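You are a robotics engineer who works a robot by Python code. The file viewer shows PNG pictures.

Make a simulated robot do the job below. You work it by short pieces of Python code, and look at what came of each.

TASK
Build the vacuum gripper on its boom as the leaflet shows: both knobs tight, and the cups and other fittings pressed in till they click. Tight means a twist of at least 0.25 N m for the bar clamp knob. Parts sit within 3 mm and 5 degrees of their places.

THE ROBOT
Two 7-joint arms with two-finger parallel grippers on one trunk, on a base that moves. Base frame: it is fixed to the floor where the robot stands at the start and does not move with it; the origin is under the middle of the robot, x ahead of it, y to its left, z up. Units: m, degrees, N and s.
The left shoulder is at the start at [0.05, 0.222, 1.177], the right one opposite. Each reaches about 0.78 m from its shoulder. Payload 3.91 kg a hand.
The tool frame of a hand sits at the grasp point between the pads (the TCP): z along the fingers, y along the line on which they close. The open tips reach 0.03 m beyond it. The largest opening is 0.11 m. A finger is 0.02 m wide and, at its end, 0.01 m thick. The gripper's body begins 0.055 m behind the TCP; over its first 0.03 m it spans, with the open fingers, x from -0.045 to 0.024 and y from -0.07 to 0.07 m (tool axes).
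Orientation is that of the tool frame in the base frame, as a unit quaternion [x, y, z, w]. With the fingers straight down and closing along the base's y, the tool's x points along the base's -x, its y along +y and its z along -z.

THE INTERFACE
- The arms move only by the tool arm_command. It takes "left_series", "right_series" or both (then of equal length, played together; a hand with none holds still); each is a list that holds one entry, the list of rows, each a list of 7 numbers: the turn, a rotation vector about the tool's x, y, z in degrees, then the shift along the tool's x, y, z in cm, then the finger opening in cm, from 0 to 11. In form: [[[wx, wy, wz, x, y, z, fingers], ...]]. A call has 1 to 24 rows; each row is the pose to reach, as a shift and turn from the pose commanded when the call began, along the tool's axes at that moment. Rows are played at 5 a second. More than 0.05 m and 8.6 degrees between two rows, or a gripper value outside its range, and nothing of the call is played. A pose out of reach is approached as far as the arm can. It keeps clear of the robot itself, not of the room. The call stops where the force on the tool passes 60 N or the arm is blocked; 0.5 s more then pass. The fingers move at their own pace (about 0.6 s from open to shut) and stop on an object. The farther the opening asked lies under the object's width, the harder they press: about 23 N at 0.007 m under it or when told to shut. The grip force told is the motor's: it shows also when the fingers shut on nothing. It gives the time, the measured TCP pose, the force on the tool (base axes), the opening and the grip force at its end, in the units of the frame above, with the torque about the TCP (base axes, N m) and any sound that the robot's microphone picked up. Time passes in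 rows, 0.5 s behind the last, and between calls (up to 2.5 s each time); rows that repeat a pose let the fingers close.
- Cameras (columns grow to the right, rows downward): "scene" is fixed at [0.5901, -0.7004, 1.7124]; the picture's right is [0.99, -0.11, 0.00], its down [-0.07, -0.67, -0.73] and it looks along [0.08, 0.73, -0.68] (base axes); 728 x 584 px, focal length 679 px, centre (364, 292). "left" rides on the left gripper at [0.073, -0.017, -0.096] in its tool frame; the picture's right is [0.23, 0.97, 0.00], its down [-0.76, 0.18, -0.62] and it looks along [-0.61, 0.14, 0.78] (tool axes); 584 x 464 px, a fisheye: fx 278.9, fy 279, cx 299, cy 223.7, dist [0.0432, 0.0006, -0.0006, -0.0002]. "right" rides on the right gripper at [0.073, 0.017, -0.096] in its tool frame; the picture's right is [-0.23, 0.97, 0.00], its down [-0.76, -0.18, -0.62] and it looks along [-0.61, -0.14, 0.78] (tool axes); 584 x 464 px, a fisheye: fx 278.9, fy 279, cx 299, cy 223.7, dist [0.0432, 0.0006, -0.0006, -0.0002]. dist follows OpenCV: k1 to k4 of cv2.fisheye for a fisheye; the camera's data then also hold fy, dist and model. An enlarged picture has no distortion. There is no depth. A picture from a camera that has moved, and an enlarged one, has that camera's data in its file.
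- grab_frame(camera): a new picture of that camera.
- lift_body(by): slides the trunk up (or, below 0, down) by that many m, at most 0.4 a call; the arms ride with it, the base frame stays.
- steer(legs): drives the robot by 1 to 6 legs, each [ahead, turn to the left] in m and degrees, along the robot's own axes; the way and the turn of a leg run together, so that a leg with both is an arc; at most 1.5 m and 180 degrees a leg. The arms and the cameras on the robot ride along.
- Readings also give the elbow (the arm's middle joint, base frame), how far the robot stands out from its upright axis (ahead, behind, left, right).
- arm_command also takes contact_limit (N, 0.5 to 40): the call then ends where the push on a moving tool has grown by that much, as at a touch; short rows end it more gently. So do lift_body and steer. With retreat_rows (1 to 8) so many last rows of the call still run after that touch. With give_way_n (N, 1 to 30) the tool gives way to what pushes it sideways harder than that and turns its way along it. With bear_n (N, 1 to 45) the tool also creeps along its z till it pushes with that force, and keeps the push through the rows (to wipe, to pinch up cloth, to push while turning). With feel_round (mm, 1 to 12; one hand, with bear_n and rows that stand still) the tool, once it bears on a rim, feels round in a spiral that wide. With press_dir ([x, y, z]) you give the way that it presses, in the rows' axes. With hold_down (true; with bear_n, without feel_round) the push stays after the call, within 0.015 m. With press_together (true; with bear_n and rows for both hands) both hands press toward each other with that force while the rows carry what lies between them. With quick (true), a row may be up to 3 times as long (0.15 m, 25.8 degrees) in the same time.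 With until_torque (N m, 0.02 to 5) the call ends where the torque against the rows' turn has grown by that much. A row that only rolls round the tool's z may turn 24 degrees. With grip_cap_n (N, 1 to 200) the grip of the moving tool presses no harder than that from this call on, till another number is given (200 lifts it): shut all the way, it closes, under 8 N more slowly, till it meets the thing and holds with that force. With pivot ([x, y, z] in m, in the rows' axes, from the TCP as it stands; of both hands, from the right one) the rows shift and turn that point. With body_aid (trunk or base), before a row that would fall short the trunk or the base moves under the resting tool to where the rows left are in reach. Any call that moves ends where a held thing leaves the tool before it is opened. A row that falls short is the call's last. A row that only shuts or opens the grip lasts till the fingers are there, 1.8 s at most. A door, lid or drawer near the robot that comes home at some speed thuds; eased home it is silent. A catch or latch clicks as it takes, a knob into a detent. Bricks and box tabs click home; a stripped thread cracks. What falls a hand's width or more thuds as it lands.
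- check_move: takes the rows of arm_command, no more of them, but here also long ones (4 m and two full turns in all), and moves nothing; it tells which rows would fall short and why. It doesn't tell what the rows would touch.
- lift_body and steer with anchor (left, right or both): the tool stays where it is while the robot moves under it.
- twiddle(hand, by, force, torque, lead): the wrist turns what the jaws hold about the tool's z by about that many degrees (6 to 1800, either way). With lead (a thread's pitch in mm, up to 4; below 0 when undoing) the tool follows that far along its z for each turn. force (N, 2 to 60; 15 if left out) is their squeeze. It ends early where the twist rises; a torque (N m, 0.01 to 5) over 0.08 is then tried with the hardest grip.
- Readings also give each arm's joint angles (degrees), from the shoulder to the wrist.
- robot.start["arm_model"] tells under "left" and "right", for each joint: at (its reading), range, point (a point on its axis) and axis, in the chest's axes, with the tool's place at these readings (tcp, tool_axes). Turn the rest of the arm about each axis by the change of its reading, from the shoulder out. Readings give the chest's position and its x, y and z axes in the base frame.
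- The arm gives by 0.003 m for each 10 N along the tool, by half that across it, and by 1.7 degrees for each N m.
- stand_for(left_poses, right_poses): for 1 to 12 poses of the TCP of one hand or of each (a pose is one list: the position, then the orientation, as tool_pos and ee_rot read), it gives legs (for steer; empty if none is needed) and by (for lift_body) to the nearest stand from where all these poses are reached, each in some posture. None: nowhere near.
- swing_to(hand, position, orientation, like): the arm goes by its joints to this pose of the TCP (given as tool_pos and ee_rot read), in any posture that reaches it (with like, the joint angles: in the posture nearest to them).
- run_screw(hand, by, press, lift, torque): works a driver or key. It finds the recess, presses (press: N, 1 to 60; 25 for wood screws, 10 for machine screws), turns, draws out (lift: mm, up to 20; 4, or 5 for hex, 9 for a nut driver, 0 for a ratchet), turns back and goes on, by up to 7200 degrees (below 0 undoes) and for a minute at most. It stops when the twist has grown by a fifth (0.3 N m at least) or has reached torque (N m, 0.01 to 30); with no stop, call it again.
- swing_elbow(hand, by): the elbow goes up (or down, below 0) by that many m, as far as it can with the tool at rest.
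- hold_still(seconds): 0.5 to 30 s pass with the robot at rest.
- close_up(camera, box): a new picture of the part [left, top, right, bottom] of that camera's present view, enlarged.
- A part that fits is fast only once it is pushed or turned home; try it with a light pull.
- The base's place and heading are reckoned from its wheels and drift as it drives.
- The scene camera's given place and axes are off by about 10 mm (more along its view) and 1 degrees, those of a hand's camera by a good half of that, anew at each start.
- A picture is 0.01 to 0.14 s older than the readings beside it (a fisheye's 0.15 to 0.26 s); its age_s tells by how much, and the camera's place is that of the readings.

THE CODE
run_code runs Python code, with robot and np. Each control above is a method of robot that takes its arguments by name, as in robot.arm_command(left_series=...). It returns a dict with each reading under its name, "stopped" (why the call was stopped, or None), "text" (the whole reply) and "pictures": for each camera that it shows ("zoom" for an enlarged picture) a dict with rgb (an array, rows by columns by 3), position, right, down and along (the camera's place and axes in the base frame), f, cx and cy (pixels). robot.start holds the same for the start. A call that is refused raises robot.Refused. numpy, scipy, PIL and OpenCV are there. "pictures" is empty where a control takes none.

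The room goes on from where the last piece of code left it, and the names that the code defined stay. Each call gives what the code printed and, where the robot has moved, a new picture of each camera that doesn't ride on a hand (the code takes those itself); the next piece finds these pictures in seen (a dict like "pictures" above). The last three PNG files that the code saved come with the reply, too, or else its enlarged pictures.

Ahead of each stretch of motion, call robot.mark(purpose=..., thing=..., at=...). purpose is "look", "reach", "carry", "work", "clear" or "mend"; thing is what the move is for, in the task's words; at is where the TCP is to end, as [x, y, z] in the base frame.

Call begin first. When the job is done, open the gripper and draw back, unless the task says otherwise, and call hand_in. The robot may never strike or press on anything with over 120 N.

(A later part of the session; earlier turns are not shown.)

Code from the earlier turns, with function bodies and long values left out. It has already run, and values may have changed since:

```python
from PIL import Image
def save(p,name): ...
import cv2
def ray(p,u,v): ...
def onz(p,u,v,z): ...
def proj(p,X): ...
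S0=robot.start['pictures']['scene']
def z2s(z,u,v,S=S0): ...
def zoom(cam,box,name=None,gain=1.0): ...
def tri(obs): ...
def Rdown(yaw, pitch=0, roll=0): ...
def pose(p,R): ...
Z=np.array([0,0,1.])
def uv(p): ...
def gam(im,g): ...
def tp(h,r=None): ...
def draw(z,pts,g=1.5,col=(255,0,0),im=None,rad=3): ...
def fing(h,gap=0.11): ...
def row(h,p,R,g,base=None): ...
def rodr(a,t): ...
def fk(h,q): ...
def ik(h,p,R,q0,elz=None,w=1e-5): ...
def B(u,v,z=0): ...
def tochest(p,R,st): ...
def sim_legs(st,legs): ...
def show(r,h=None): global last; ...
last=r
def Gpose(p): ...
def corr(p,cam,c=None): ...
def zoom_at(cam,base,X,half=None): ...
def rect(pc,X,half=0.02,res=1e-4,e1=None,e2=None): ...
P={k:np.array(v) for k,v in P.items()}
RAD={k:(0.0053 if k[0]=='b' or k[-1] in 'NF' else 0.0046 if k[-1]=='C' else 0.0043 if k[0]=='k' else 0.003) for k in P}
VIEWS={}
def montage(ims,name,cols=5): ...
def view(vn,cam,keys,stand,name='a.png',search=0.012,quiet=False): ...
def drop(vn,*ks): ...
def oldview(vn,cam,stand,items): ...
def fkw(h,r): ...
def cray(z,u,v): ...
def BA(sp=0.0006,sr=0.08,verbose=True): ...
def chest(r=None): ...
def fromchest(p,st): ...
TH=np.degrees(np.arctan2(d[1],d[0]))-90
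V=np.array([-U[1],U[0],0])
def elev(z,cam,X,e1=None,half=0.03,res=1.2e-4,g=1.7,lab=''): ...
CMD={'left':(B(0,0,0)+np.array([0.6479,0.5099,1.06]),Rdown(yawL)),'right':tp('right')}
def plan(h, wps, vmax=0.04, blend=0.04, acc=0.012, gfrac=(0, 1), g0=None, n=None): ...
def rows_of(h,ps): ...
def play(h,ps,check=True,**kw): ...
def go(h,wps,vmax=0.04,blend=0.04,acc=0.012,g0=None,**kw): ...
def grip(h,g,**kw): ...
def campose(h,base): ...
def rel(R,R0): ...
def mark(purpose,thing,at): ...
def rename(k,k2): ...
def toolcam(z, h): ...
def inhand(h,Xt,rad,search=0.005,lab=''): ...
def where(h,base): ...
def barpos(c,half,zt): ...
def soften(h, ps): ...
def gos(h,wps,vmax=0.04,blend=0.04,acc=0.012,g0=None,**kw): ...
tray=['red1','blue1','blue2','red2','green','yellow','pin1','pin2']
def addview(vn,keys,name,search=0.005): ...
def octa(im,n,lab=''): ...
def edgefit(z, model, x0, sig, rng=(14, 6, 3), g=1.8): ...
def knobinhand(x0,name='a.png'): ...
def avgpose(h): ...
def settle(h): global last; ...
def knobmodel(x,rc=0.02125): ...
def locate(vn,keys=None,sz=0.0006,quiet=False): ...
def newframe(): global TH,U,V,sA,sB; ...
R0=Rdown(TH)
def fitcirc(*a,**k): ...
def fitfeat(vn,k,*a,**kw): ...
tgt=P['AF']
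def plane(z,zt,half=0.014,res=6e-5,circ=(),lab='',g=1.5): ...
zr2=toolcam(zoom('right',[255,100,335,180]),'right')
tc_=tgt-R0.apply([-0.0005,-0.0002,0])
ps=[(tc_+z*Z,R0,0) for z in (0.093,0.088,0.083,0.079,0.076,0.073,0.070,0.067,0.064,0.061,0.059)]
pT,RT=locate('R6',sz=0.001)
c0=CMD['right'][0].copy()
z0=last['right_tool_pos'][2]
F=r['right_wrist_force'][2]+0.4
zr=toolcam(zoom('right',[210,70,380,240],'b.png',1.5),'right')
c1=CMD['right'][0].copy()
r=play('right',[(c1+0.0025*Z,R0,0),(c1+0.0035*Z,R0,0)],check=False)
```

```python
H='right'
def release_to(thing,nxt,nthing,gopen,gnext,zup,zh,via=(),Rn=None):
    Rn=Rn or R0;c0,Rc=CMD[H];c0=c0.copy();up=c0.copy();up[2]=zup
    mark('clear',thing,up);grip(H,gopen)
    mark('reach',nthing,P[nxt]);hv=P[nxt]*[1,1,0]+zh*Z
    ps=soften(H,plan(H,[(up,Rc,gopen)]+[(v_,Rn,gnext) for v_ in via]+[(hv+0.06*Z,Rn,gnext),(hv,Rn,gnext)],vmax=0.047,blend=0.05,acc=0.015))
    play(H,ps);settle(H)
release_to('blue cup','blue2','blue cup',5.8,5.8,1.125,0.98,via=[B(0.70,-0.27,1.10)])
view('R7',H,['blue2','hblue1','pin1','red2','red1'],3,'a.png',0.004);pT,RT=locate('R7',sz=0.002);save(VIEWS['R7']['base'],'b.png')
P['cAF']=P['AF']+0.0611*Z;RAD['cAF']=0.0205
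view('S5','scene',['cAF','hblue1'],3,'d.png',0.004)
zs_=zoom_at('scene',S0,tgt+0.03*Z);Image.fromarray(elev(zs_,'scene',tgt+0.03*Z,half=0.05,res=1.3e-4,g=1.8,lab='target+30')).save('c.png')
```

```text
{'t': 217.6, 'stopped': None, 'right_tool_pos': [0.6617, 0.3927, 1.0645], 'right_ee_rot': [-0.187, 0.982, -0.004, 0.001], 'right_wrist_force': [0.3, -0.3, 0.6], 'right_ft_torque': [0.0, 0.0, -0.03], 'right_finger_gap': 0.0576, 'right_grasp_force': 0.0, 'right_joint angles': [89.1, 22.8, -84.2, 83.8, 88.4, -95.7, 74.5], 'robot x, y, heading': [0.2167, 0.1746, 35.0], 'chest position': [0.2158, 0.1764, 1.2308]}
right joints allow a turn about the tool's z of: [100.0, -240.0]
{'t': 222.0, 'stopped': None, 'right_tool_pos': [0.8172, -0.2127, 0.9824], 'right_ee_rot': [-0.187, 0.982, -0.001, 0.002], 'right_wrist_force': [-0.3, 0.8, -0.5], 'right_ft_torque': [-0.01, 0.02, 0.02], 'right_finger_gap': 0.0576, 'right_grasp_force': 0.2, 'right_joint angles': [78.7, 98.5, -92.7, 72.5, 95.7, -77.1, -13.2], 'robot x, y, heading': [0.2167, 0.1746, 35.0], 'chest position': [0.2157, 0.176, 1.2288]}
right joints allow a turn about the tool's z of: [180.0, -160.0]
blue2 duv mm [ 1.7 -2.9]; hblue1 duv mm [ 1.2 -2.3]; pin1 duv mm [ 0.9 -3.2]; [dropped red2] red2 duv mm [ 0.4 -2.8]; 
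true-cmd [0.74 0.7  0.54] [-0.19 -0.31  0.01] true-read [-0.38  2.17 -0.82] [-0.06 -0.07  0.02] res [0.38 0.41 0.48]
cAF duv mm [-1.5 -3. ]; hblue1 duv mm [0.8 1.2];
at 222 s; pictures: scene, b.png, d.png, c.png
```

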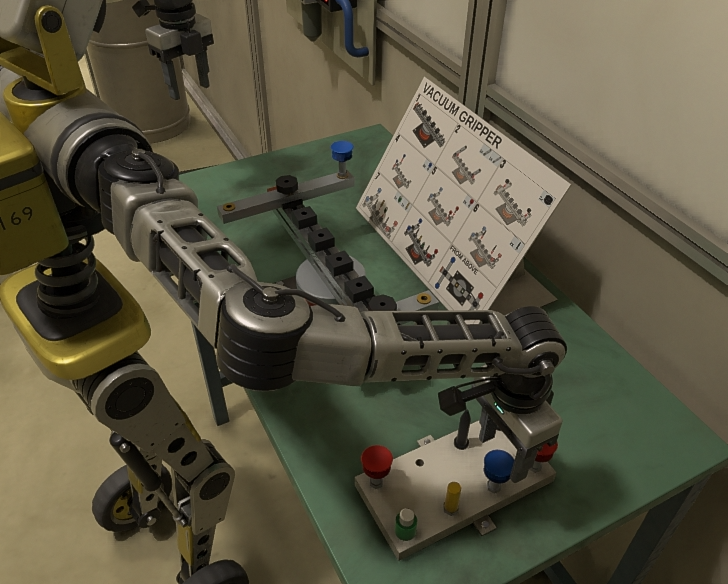

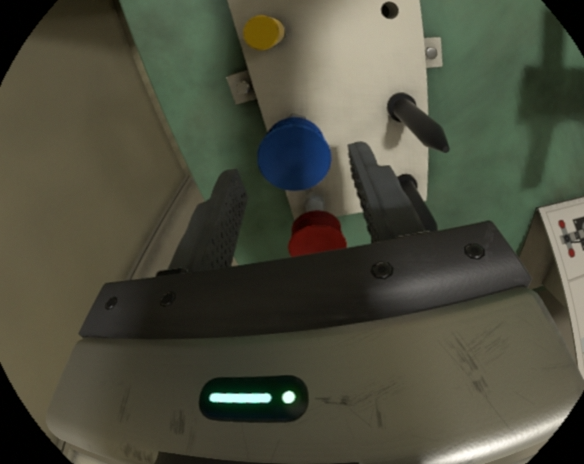

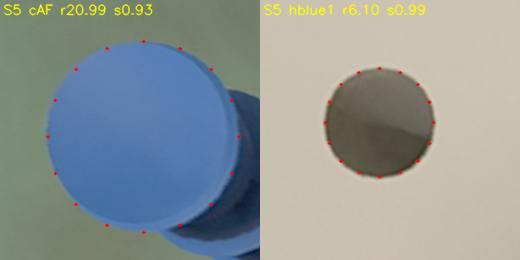

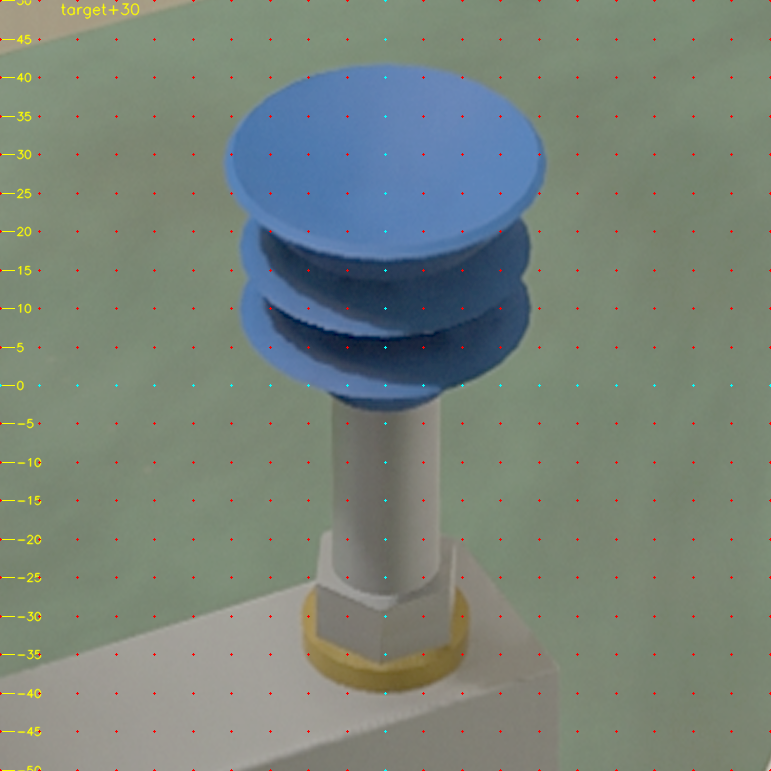

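```python
for k in tray: P['h'+k][2]=0.879;RAD['h'+k]=0.0061
CUPH=0.0592;P['cAF']=P['AF']+CUPH*Z
CMD[H]=locate('R7',sz=0.002)
gc=P['blue2']+0.002*Z
go(H,[(gc,R0,5.6)],acc=0.008);grip(H,0)
assert abs(last['right_finger_gap']-0.041)<0.0015
tgt=P['AN'];R1_=Rdown(TH-25)
mark('carry','blue cup',tgt+0.061*Z)
ps=soften(H,plan(H,[(gc+0.08*Z,R0,0),(B(0.66,-0.42,1.12),R0,0),(tgt+0.12*Z,R1_,0),(tgt+0.098*Z,R1_,0)],vmax=0.047,blend=0.05,acc=0.014))
print(np.array([uv(p[0]) for p in ps[:9]]),len(ps))
play(H,ps);settle(H)
def hover(vn,keys,tk,kind='cup',sz=0.0015):
    global pT,RT,zr,zr2
    view(vn,H,[tk]+keys,3,'d.png',0.004);pT,RT=locate(vn,sz=sz);tg=P[tk];hole=RT.inv().apply(tg-pT);print('hole in tool',hole)
    zr=toolcam(zoom(H,[210,80,380,250]),H);zr2=toolcam(zoom(H,[255,100,335,180]),H)
    zs_=zoom_at('scene',S0,tg+0.04*Z);el=cv2.resize(elev(zs_,'scene',pT+RT.apply([0,0,0.06]),half=0.045,res=1.93e-4,g=1.8,lab='TCP-60'),(467,467))
    ims=[plane(zr2,hole[2],circ=[(hole[0],hole[1],.0052)],lab='hole')]
    if kind=='cup': ims+=[plane(zr2,0.075,circ=[(-.0004,-.0003,.004)],lab='tip'),plane(zr2,0.055,circ=[(-.0004,-.0003,.0098),(-.0004,-.0003,.007)],lab='hex top'),plane(zr,0.002,half=.028,res=12e-5,circ=[(-.0004,-.0003,.021)],lab='rim'),plane(zr,0.021,half=.028,res=12e-5,circ=[(-.0004,-.0003,.019)],lab='bellows')]
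    else: ims+=[plane(zr,z_,half=.021,res=9e-5,circ=[(0,-.0003,r_) for r_ in rs],lab=l_) for z_,rs,l_ in kind]
    montage(ims+[el],'a.png',3)
hover('R8',['kA','b1','b2'],'AN')
```

```text
true-cmd [0.59 0.75 0.68] [-0.15 -0.27 -0.1 ] true-read [-0.53  2.22 -0.68] [-0.02 -0.03 -0.1 ] res [0.28 0.23 0.31]
{'t': 223.6, 'stopped': None, 'right_tool_pos': [0.8169, -0.2128, 0.9416], 'right_ee_rot': [-0.188, 0.982, 0.001, -0.002], 'right_wrist_force': [-0.1, -0.1, -0.5], 'right_ft_torque': [-0.01, 0.01, 0.01], 'right_finger_gap': 0.0576, 'right_grasp_force': 0.1, 'right_joint angles': [75.1, 95.8, -97.7, 69.5, 99.8, -69.8, -14.6], 'robot x, y, heading': [0.2167, 0.1746, 35.0], 'chest position': [0.2156, 0.176, 1.2288]}
right joints allow a turn about the tool's z of: [180.0, -150.0]
{'t': 224.5, 'stopped': None, 'right_tool_pos': [0.8169, -0.2128, 0.9416], 'right_ee_rot': [-0.188, 0.982, 0.001, -0.002], 'right_wrist_force': [-0.6, -0.4, -0.4], 'right_ft_torque': [0.0, -0.01, -0.03], 'right_finger_gap': 0.0406, 'right_grasp_force': 23.0, 'right_joint angles': [75.1, 95.8, -97.7, 69.6, 99.7, -69.8, -14.6], 'robot x, y, heading': [0.2167, 0.1746, 35.0], 'chest position': [0.2156, 0.176, 1.2288]}
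right joints allow a turn about the tool's z of: [180.0, -150.0]
[[ 0.6814 -0.4971  0.9536]
 [ 0.6814 -0.4971  0.9803]
 [ 0.6797 -0.4911  1.018 ]
 [ 0.6739 -0.4702  1.0551]
 [ 0.6664 -0.4429  1.0895]
 [ 0.658  -0.4103  1.1126]
 [ 0.6485 -0.3703  1.1202]
 [ 0.6384 -0.3267  1.1204]
 [ 0.6284 -0.2831  1.1207]] 22
{'t': 229.1, 'stopped': None, 'right_tool_pos': [0.453, 0.3064, 1.1039], 'right_ee_rot': [0.029, 1.0, 0.002, -0.003], 'right_wrist_force': [0.3, -0.1, -1.0], 'right_ft_torque': [-0.02, 0.0, 0.03], 'right_finger_gap': 0.0406, 'right_grasp_force': 23.3, 'right_joint angles': [96.2, 21.0, -81.1, 126.8, 101.4, -95.0, 145.2], 'robot x, y, heading': [0.2167, 0.1746, 35.0], 'chest position': [0.2156, 0.176, 1.2287]}
right joints allow a turn about the tool's z of: [30.0, -320.0]
AN duv mm [2.4 0.3]; [dropped kA] kA duv mm [ 3.3 -2.1]; [dropped b1] b1 duv mm [1.6 0.1]; [dropped b2] b2 duv mm [-0.9 -0.7]; 
true-cmd [-2.23 -2.17  2.58] [0.19 0.32 0.15] true-read [-1.59  0.73 -0.15] [0. 0. 0.] res [0.]
hole in tool [-0.0017  0.0026  0.1006]
at 230 s; pictures: scene, d.png, a.png
```

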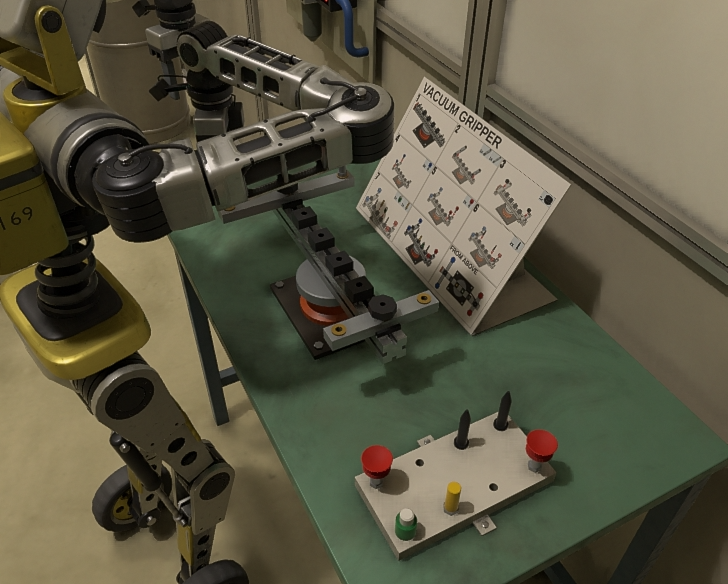

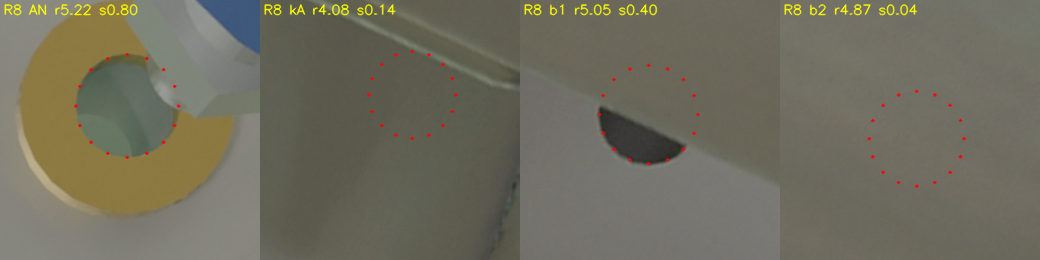

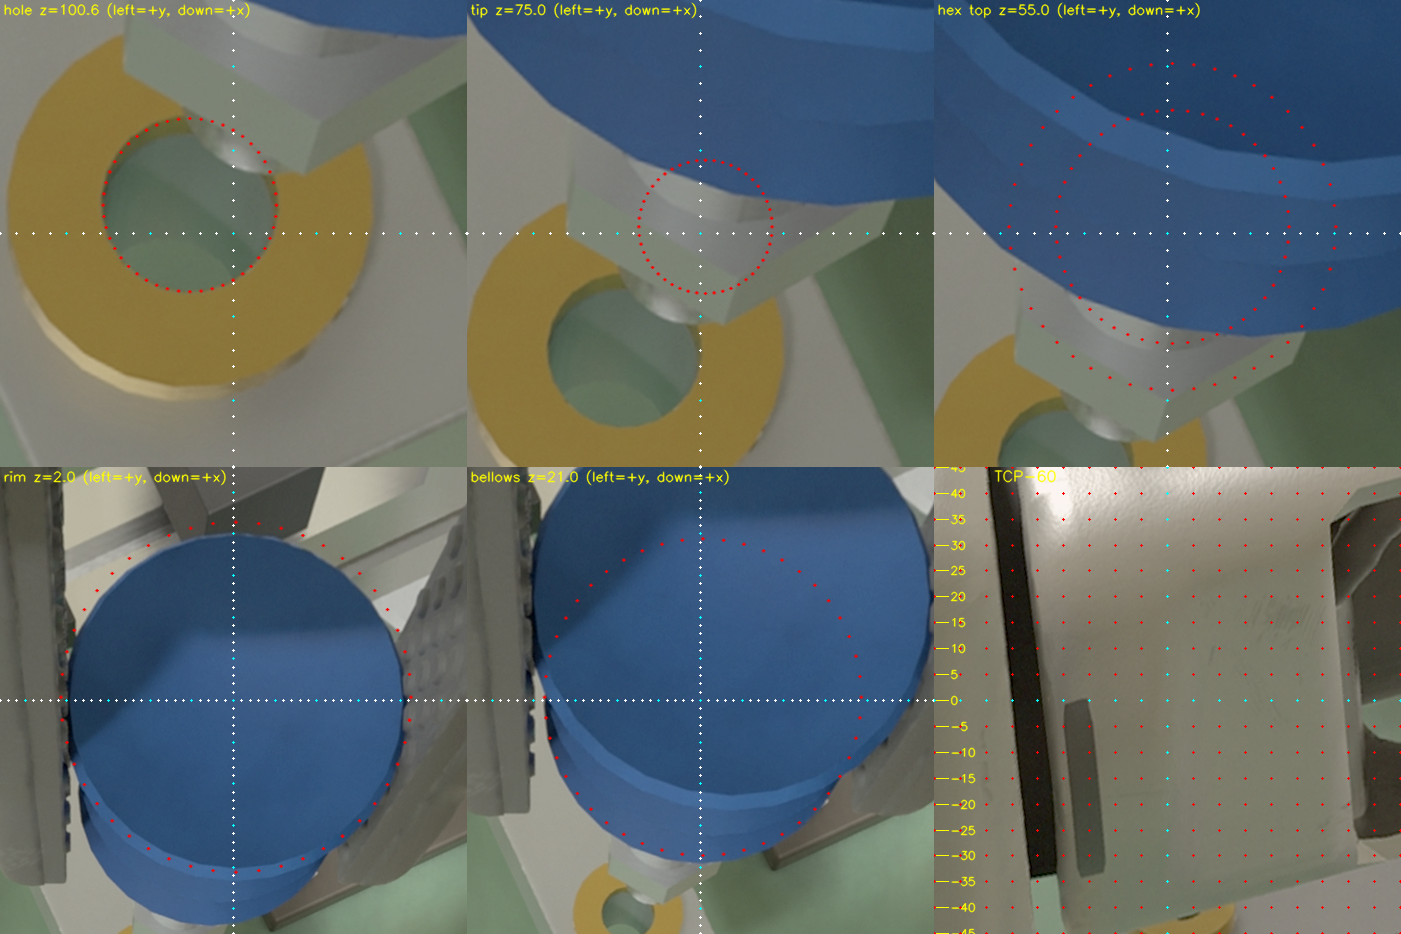

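```python
def insert(thing,tk,Rr,off,seat,lim=14):
    tg=P[tk];CMD[H]=(pT,RT);t_=tg-Rr.apply([off[0],off[1],0]);h0=pT[2]-tg[2]-seat
    hs=[h for h in (0.031,0.026,0.0215,0.0175) if h<h0-0.002]+[0.014,0.011,0.008,0.005,0.002,-0.001,-0.0035,-0.0055]
    mark('work',thing,t_+seat*Z)
    r=play(H,[(t_+(seat+h)*Z,Rr,0) for h in hs],contact_limit=lim)
    zz=avgpose(H)[0][2]-tg[2]-seat;print('>>> above seat mm',round(1000*zz,1),'snap' in r['text'])
    if 'snap' in r['text'] and zz<0.0025:
        z0=r[H+'_tool_pos'][2];c=CMD[H][0].copy();Rc=CMD[H][1];up=0.003 if r['stopped'] else 0.0078+zz*0.5
        r=play(H,[(c+0.65*up*Z,Rc,0),(c+up*Z,Rc,0)],check=False)
        print('>>> pull',r[H+'_wrist_force'],'rose mm',round(1000*(r[H+'_tool_pos'][2]-z0),1))
    zoom(H,[210,80,380,250],'b.png',1.5)
insert('blue cup','AN',R1_,(0.0003,-0.0005),0.0623)
```

```text
{'t': 233.0, 'stopped': "stopped in row 12 (right hand): the force on the tool changed by as much as was asked; the commanded pose now lies on the row's line, as far along as the tool got", 'right_tool_pos': [0.4534, 0.3112, 1.0651], 'right_ee_rot': [0.029, 1.0, -0.004, 0.001], 'right_wrist_force': [0.6, -0.2, 1.0], 'right_ft_torque': [0.01, -0.02, 0.0], 'right_finger_gap': 0.0406, 'right_grasp_force': 23.0, 'right_joint angles': [93.0, 20.6, -87.1, 127.0, 94.8, -91.9, 145.0], 'robot x, y, heading': [0.2167, 0.1746, 35.0], 'chest position': [0.2156, 0.176, 1.2292]}
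right joints allow a turn about the tool's z of: [30.0, -310.0]
heard: snap
stopped in row 12 (right hand): the force on the tool changed by as much as was asked; the commanded pose now lies on the row's line, as far along as the tool got
>>> above seat mm -0.5 True
{'t': 233.6, 'stopped': None, 'right_tool_pos': [0.4534, 0.3112, 1.0652], 'right_ee_rot': [0.029, 1.0, -0.004, 0.001], 'right_wrist_force': [0.2, 0.7, -9.2], 'right_ft_torque': [0.05, -0.01, -0.04], 'right_finger_gap': 0.0406, 'right_grasp_force': 23.3, 'right_joint angles': [93.0, 20.6, -87.0, 127.1, 94.9, -91.9, 145.1], 'robot x, y, heading': [0.2167, 0.1746, 35.0], 'chest position': [0.2159, 0.1762, 1.2292]}
right joints allow a turn about the tool's z of: [30.0, -310.0]
>>> pull [0.2, 0.7, -9.2] rose mm 0.1
at 234 s; pictures: scene, b.png
```

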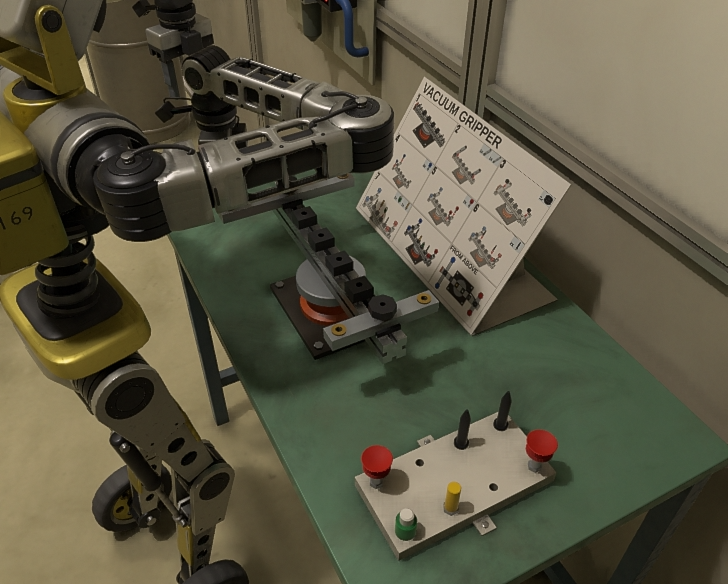

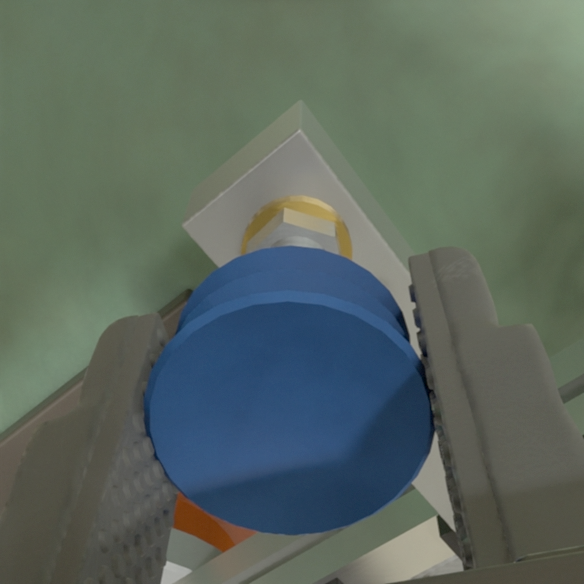

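```python
CMD[H]=(CMD[H][0],R1_)
release_to('blue cup','red2','red cup',5.8,5.8,1.125,0.98,via=[B(0.67,-0.27,1.10)])
view('R9',H,['red2','hblue2','pin1','pin2'],3,'a.png',0.004);pT,RT=locate('R9',sz=0.002);save(VIEWS['R9']['base'],'b.png')
zs_=zoom_at('scene',S0,tgt+0.03*Z);Image.fromarray(elev(zs_,'scene',tgt+0.03*Z,half=0.05,res=1.3e-4,g=1.8,lab='target+30')).save('c.png')
```

```text
{'t': 234.6, 'stopped': None, 'right_tool_pos': [0.4534, 0.3113, 1.0653], 'right_ee_rot': [0.029, 1.0, -0.004, 0.001], 'right_wrist_force': [-0.4, 0.7, -0.4], 'right_ft_torque': [0.0, 0.01, 0.03], 'right_finger_gap': 0.0573, 'right_grasp_force': 0.1, 'right_joint angles': [93.0, 20.6, -87.0, 127.0, 94.8, -91.9, 145.0], 'robot x, y, heading': [0.2167, 0.1746, 35.0], 'chest position': [0.216, 0.1767, 1.2295]}
right joints allow a turn about the tool's z of: [30.0, -310.0]
{'t': 239.2, 'stopped': None, 'right_tool_pos': [0.883, -0.1886, 0.9826], 'right_ee_rot': [-0.186, 0.983, -0.001, 0.002], 'right_wrist_force': [0.2, 0.0, 0.4], 'right_ft_torque': [0.01, 0.04, 0.0], 'right_finger_gap': 0.0573, 'right_grasp_force': 0.0, 'right_joint angles': [71.5, 83.1, -81.0, 52.1, 93.9, -81.1, -17.8], 'robot x, y, heading': [0.2167, 0.1746, 35.0], 'chest position': [0.2163, 0.1774, 1.2285]}
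right joints allow a turn about the tool's z of: [190.0, -150.0]
red2 duv mm [ 1.  -1.9]; hblue2 duv mm [ 0.8 -1.8]; pin1 duv mm [ 1.  -1.6]; pin2 duv mm [ 1.3 -1.6]; 
true-cmd [ 0.41 -0.14  1.49] [-0.09 -0.23 -0.08] true-read [-0.63  1.95 -0.58] [ 0.   -0.01  0.04] res [0.05 0.05 0.04 0.06]
at 240 s; pictures: scene, a.png, b.png, c.png
```

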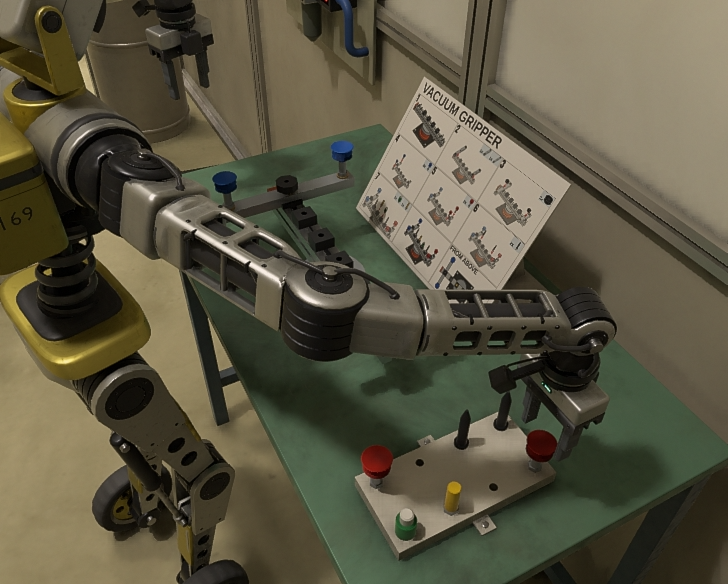

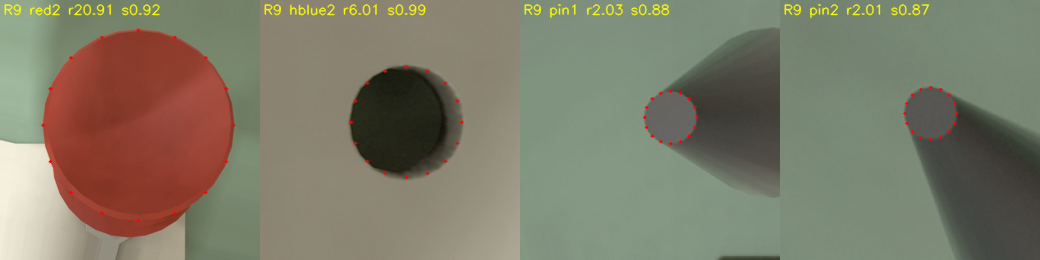

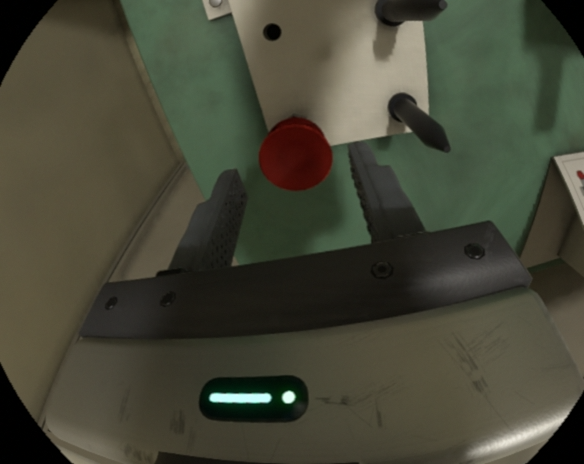

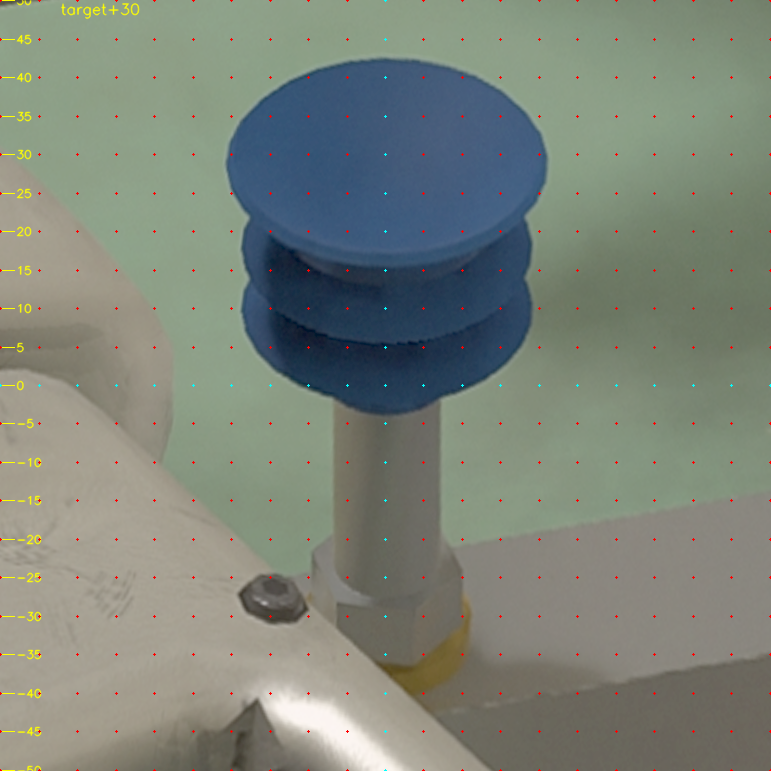

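```python
CMD[H]=(pT,RT)
gc=P['red2']+0.002*Z+0.0003*V
go(H,[(gc,R0,5.6)],acc=0.008);grip(H,0)
assert abs(last['right_finger_gap']-0.041)<0.0015
tgt=P['BF']
mark('carry','red cup',tgt+0.061*Z)
ps=soften(H,plan(H,[(gc+0.11*Z,R0,0),(B(0.74,-0.41,1.115),R0,0),(tgt+0.112*Z,R0,0),(tgt+0.098*Z,R0,0)],vmax=0.042,blend=0.05,acc=0.012))
print(np.array([uv(p[0]) for p in ps]),len(ps))
play(H,ps);settle(H)
hover('R10',['kB','b4','b3','pin1','pin2'],'BF')
```

```text
{'t': 241.0, 'stopped': None, 'right_tool_pos': [0.8831, -0.1873, 0.9401], 'right_ee_rot': [-0.186, 0.983, 0.0, 0.001], 'right_wrist_force': [0.0, 0.8, -0.8], 'right_ft_torque': [0.0, -0.04, 0.03], 'right_finger_gap': 0.0573, 'right_grasp_force': 0.0, 'right_joint angles': [65.6, 80.8, -82.6, 49.2, 98.1, -74.7, -19.2], 'robot x, y, heading': [0.2167, 0.1746, 35.0], 'chest position': [0.2163, 0.1774, 1.2285]}
right joints allow a turn about the tool's z of: [190.0, -150.0]
{'t': 241.9, 'stopped': None, 'right_tool_pos': [0.8833, -0.1871, 0.94], 'right_ee_rot': [-0.186, 0.983, 0.0, -0.002], 'right_wrist_force': [-0.6, -0.4, 0.1], 'right_ft_torque': [-0.02, 0.02, -0.02], 'right_finger_gap': 0.0405, 'right_grasp_force': 22.5, 'right_joint angles': [70.9, 80.4, -89.6, 48.5, 100.0, -74.3, -19.6], 'robot x, y, heading': [0.2167, 0.1746, 35.0], 'chest position': [0.2164, 0.1774, 1.2284]}
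right joints allow a turn about the tool's z of: [190.0, -150.0]
[[ 0.7513 -0.4968  0.9514]
 [ 0.7513 -0.4968  0.9737]
 [ 0.7513 -0.4966  1.0071]
 [ 0.7502 -0.4884  1.0419]
 [ 0.7476 -0.4681  1.0706]
 [ 0.7436 -0.4377  1.0935]
 [ 0.7393 -0.4039  1.1087]
 [ 0.7347 -0.3672  1.1148]
 [ 0.7299 -0.3286  1.1148]
 [ 0.7251 -0.2899  1.1147]
 [ 0.721  -0.2567  1.1146]
 [ 0.7186 -0.238   1.1111]
 [ 0.7186 -0.2376  1.1032]
 [ 0.7186 -0.2374  1.1009]
 [ 0.7186 -0.2374  1.1006]] 15
{'t': 245.1, 'stopped': None, 'right_tool_pos': [0.7546, 0.0435, 1.1009], 'right_ee_rot': [-0.186, 0.983, 0.0, -0.002], 'right_wrist_force': [0.6, 0.5, -0.7], 'right_ft_torque': [-0.02, -0.03, -0.01], 'right_finger_gap': 0.0405, 'right_grasp_force': 23.1, 'right_joint angles': [83.5, 84.1, -71.0, 107.7, 93.3, -102.3, 37.5], 'robot x, y, heading': [0.2167, 0.1746, 35.0], 'chest position': [0.2163, 0.1773, 1.2284]}
right joints allow a turn about the tool's z of: [130.0, -210.0]
BF duv mm [ 1.  -1.9]; kB duv mm [ 1.5 -2.1]; b4 duv mm [ 1.4 -2.4]; b3 duv mm [ 1.4 -2.8]; pin1 duv mm [ 1.5 -0.8]; pin2 duv mm [ 1.1 -0.8]; 
true-cmd [-0.46  0.15  0.04] [-0.12  0.18 -0.09] true-read [-1.08  0.92  0.21] [-0.06 -0.01  0.02] res [0.03 0.11 0.07 0.09 0.07 0.05]
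hole in tool [-0.0008 -0.0001  0.098 ]
at 246 s; pictures: scene, d.png, a.png
```

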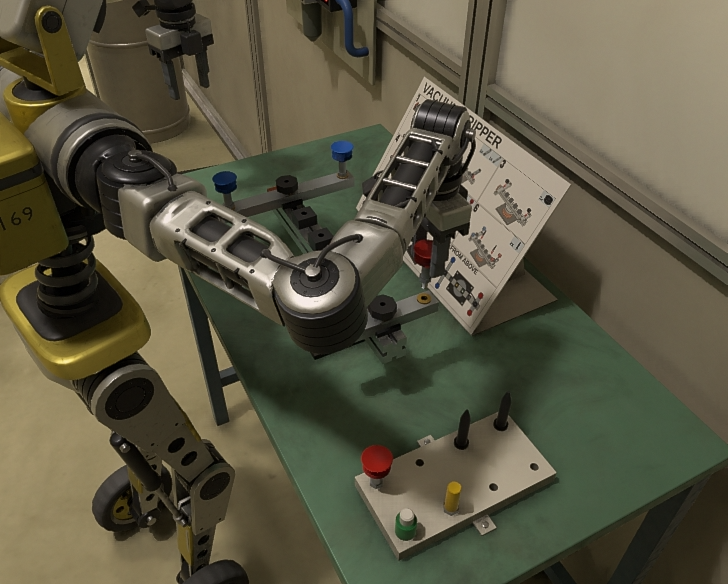

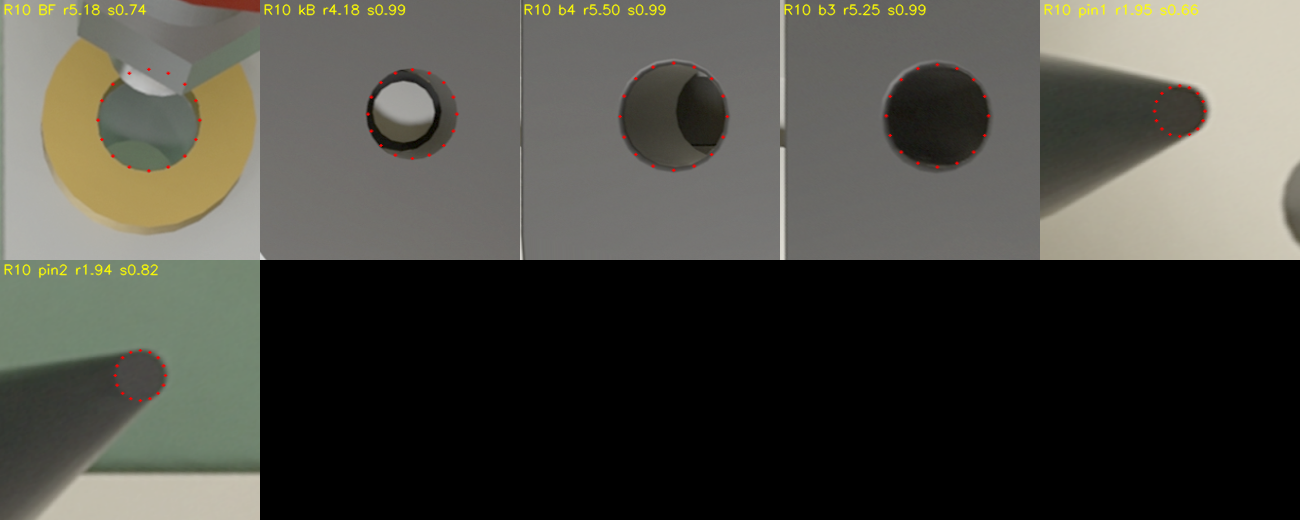

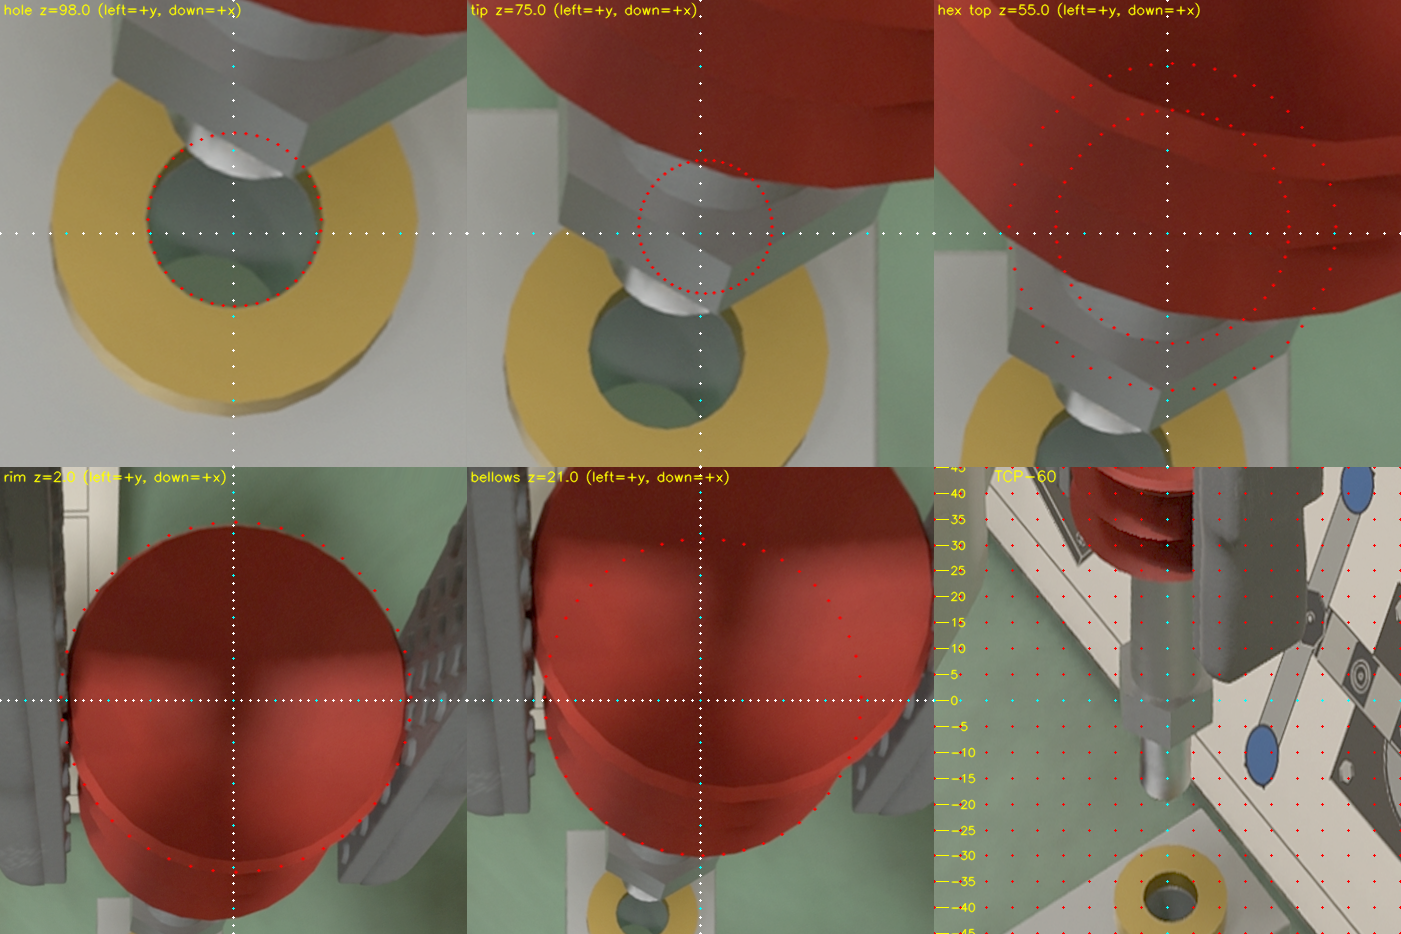

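```python
def insert(thing,tk,Rr,off,seat,lim=14):
    tg=P[tk];CMD[H]=(pT,RT);t_=tg-Rr.apply([off[0],off[1],0]);h0=pT[2]-tg[2]-seat
    hs=[h for h in (0.041,0.036,0.031,0.026,0.0215,0.0175) if h<h0-0.002]+[0.014,0.011,0.008,0.005,0.002,-0.001,-0.0035,-0.0055]
    mark('work',thing,t_+seat*Z)
    r=play(H,[(t_+(seat+h)*Z,Rr,0) for h in hs],contact_limit=lim)
    zz=avgpose(H)[0][2]-tg[2]-seat;print('>>> above seat mm',round(1000*zz,1),'snap' in r['text']);ok=False
    if 'snap' in r['text'] and zz<0.0025:
        z0=r[H+'_tool_pos'][2]
        if r['stopped']: CMD[H]=(t_+(seat+zz)*Z,Rr)
        c=CMD[H][0].copy();up=0.002 if r['stopped'] else 0.0074+zz*0.5
        r=play(H,[(c+0.65*up*Z,Rr,0),(c+up*Z,Rr,0)],check=False)
        dz=r[H+'_tool_pos'][2]-z0;print('>>> pull',r[H+'_wrist_force'],'rose mm',round(1000*dz,1));ok=r[H+'_wrist_force'][2]<-2.5 and dz<0.001
    zoom(H,[210,80,380,250],'b.png',1.5);return ok
ok=insert('red cup','BF',R0,(0.0002,-0.0004),0.0613)
if ok:
    release_to('red cup','red1','red cup',5.8,5.8,1.125,0.98,via=[B(0.59,-0.38,1.10)])
    view('R11',H,['red1','hblue1','hblue2','pin1'],3,'a.png',0.004);pT,RT=locate('R11',sz=0.002);save(VIEWS['R11']['base'],'b.png')
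    zs_=zoom_at('scene',S0,tgt+0.03*Z);Image.fromarray(elev(zs_,'scene',tgt+0.03*Z,half=0.05,res=1.6e-4,g=1.8,lab='target+30')).save('c.png')
```

```text
{'t': 248.4, 'stopped': None, 'right_tool_pos': [0.7569, 0.0429, 1.0635], 'right_ee_rot': [-0.19, 0.982, -0.004, 0.004], 'right_wrist_force': [-0.1, -2.7, 11.7], 'right_ft_torque': [-0.27, -0.08, 0.02], 'right_finger_gap': 0.0405, 'right_grasp_force': 22.9, 'right_joint angles': [78.8, 85.0, -73.5, 108.9, 90.2, -95.6, 37.0], 'robot x, y, heading': [0.2167, 0.1745, 35.0], 'chest position': [0.2144, 0.1772, 1.2291]}
right joints allow a turn about the tool's z of: [130.0, -210.0]
heard: snap
>>> above seat mm -0.3 True
{'t': 249.0, 'stopped': None, 'right_tool_pos': [0.7569, 0.0429, 1.0635], 'right_ee_rot': [-0.189, 0.982, -0.005, 0.002], 'right_wrist_force': [-1.4, -0.4, -4.3], 'right_ft_torque': [-0.3, -0.21, -0.04], 'right_finger_gap': 0.0405, 'right_grasp_force': 23.1, 'right_joint angles': [78.9, 84.9, -73.3, 109.0, 90.4, -95.9, 37.1], 'robot x, y, heading': [0.2167, 0.1746, 35.0], 'chest position': [0.2167, 0.1769, 1.2283]}
right joints allow a turn about the tool's z of: [130.0, -210.0]
>>> pull [-1.4, -0.4, -4.3] rose mm 0.0
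{'t': 249.7, 'stopped': None, 'right_tool_pos': [0.7561, 0.0426, 1.0677], 'right_ee_rot': [-0.19, 0.982, -0.002, 0.003], 'right_wrist_force': [-0.5, 0.5, -0.3], 'right_ft_torque': [0.01, -0.01, 0.0], 'right_finger_gap': 0.0577, 'right_grasp_force': 0.1, 'right_joint angles': [79.1, 85.0, -73.0, 109.0, 90.7, -95.9, 37.0], 'robot x, y, heading': [0.2167, 0.1746, 35.0], 'chest position': [0.2166, 0.177, 1.2286]}
right joints allow a turn about the tool's z of: [130.0, -210.0]
{'t': 252.5, 'stopped': None, 'right_tool_pos': [0.6585, -0.1896, 0.9779], 'right_ee_rot': [-0.19, 0.982, -0.002, 0.002], 'right_wrist_force': [-0.1, 0.4, -0.3], 'right_ft_torque': [-0.01, -0.01, 0.01], 'right_finger_gap': 0.0577, 'right_grasp_force': 0.1, 'right_joint angles': [85.5, 127.7, -100.4, 114.1, 86.6, -76.0, -0.2], 'robot x, y, heading': [0.2167, 0.1746, 35.0], 'chest position': [0.216, 0.1767, 1.23]}
right joints allow a turn about the tool's z of: [170.0, -170.0]
red1 duv mm [ 0.6 -1.1]; hblue1 duv mm [ 1.  -1.1]; [dropped hblue2] hblue2 duv mm [0.4 1.4]; [dropped pin1] pin1 duv mm [1.8 0.9]; 
true-cmd [ 1.26 -0.48 -1.16] [-0.1  -0.35  0.44] true-read [-0.31  0.71 -0.43] [0.01 0.01 0.03] res [0.03 0.03]
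at 253 s; pictures: scene, a.png, b.png, c.png
```

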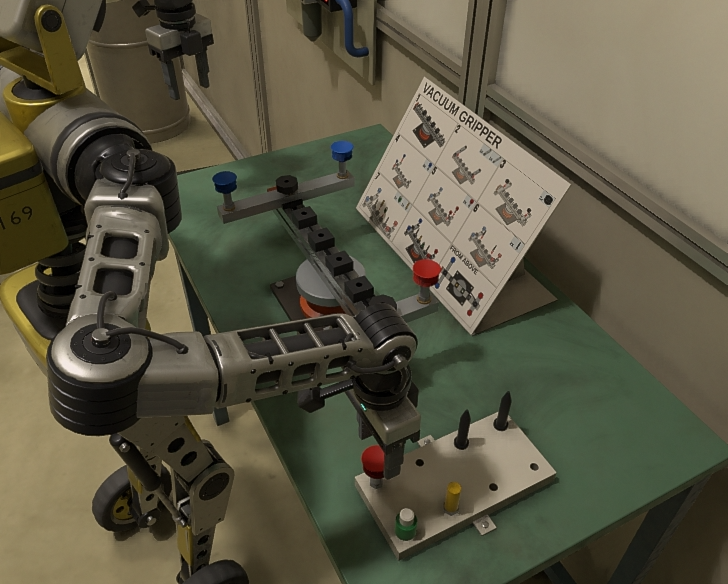

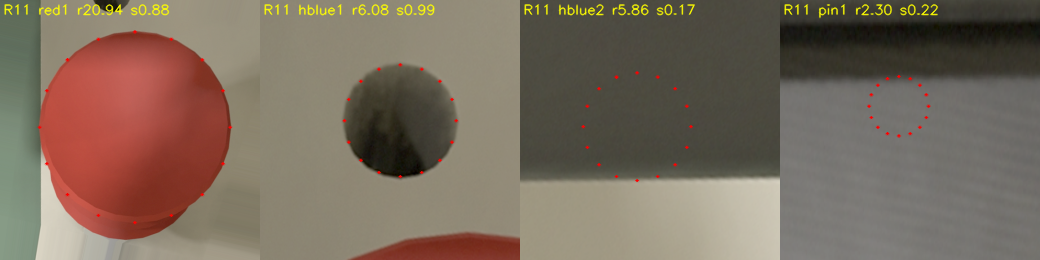

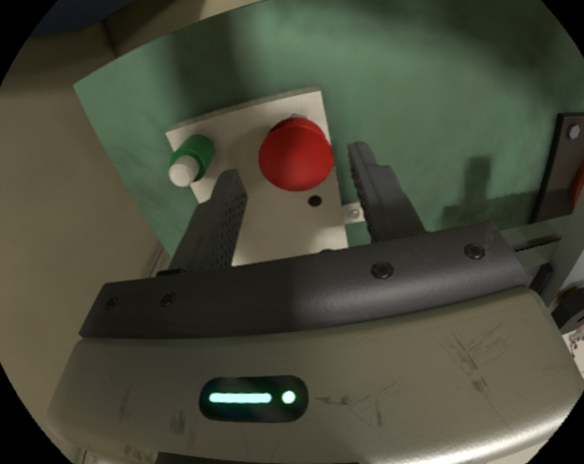

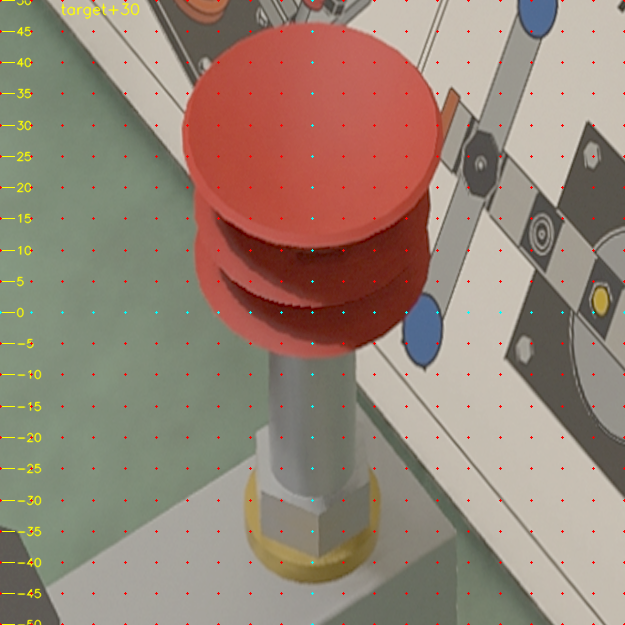

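```python
CMD[H]=(pT,RT)
gc=P['red1']+0.002*Z+0.0003*V
go(H,[(gc,R0,5.6)],acc=0.008);grip(H,0)
assert abs(last['right_finger_gap']-0.041)<0.0015
tgt=P['BN']
mark('carry','red cup',tgt+0.061*Z)
ps=soften(H,plan(H,[(gc+0.08*Z,R0,0),(B(0.56,-0.335,1.112),R0,0),(tgt+0.110*Z,R0,0),(tgt+0.099*Z,R0,0)],vmax=0.04,blend=0.045,acc=0.012))
print(np.array([uv(p[0]) for p in ps]),len(ps))
play(H,ps);settle(H)
hover('R12',['hred1','hblue1','hblue2','b4','b3'],'BN')
```

```text
{'t': 254.2, 'stopped': None, 'right_tool_pos': [0.6584, -0.1881, 0.9423], 'right_ee_rot': [-0.187, 0.982, 0.0, -0.001], 'right_wrist_force': [0.1, -0.1, 0.1], 'right_ft_torque': [-0.02, -0.03, -0.02], 'right_finger_gap': 0.0577, 'right_grasp_force': 0.0, 'right_joint angles': [85.1, 125.1, -107.7, 111.9, 84.4, -69.0, 1.1], 'robot x, y, heading': [0.2167, 0.1746, 35.0], 'chest position': [0.2161, 0.1768, 1.2299]}
right joints allow a turn about the tool's z of: [170.0, -170.0]
{'t': 254.8, 'stopped': None, 'right_tool_pos': [0.6586, -0.1882, 0.9422], 'right_ee_rot': [-0.187, 0.982, 0.0, -0.001], 'right_wrist_force': [0.4, 0.2, -0.2], 'right_ft_torque': [-0.03, 0.02, -0.01], 'right_finger_gap': 0.0408, 'right_grasp_force': 23.1, 'right_joint angles': [85.1, 125.1, -107.7, 111.9, 84.3, -69.0, 1.1], 'robot x, y, heading': [0.2167, 0.1746, 35.0], 'chest position': [0.2161, 0.1768, 1.2299]}
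right joints allow a turn about the tool's z of: [170.0, -170.0]
[[ 0.5415 -0.4169  0.9512]
 [ 0.5415 -0.4169  0.9732]
 [ 0.5421 -0.4141  1.0049]
 [ 0.5451 -0.4009  1.0362]
 [ 0.5503 -0.3782  1.0636]
 [ 0.5557 -0.3537  1.0895]
 [ 0.5611 -0.325   1.1063]
 [ 0.5666 -0.2915  1.1123]
 [ 0.5715 -0.259   1.1125]
 [ 0.5745 -0.2388  1.1112]
 [ 0.5747 -0.2378  1.104 ]
 [ 0.5747 -0.2375  1.1019]
 [ 0.5747 -0.2374  1.1016]] 13
{'t': 257.7, 'stopped': None, 'right_tool_pos': [0.6236, -0.0134, 1.1038], 'right_ee_rot': [-0.187, 0.982, 0.0, -0.001], 'right_wrist_force': [0.2, 0.2, -0.4], 'right_ft_torque': [0.0, 0.0, 0.02], 'right_finger_gap': 0.0408, 'right_grasp_force': 23.2, 'right_joint angles': [81.8, 110.2, -67.5, 137.3, 103.1, -98.0, 42.3], 'robot x, y, heading': [0.2167, 0.1746, 35.0], 'chest position': [0.2169, 0.1773, 1.2296]}
right joints allow a turn about the tool's z of: [130.0, -210.0]
BN duv mm [2.2 0.5]; hred1 duv mm [ 2.  -0.5]; hblue1 duv mm [ 2.3 -0.6]; hblue2 duv mm [ 2.4 -1. ]; b4 duv mm [3.  0.5]; b3 duv mm [3.2 0.8]; 
true-cmd [ 0.56 -1.43  0.99] [-0.05  0.24 -0.1 ] true-read [-1.05  0.91 -0.82] [ 0.01  0.06 -0.01] res [0.32 0.13 0.08 0.09 0.08 0.13]
hole in tool [0.0001 0.0014 0.1   ]
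at 258 s; pictures: scene, d.png, a.png
```

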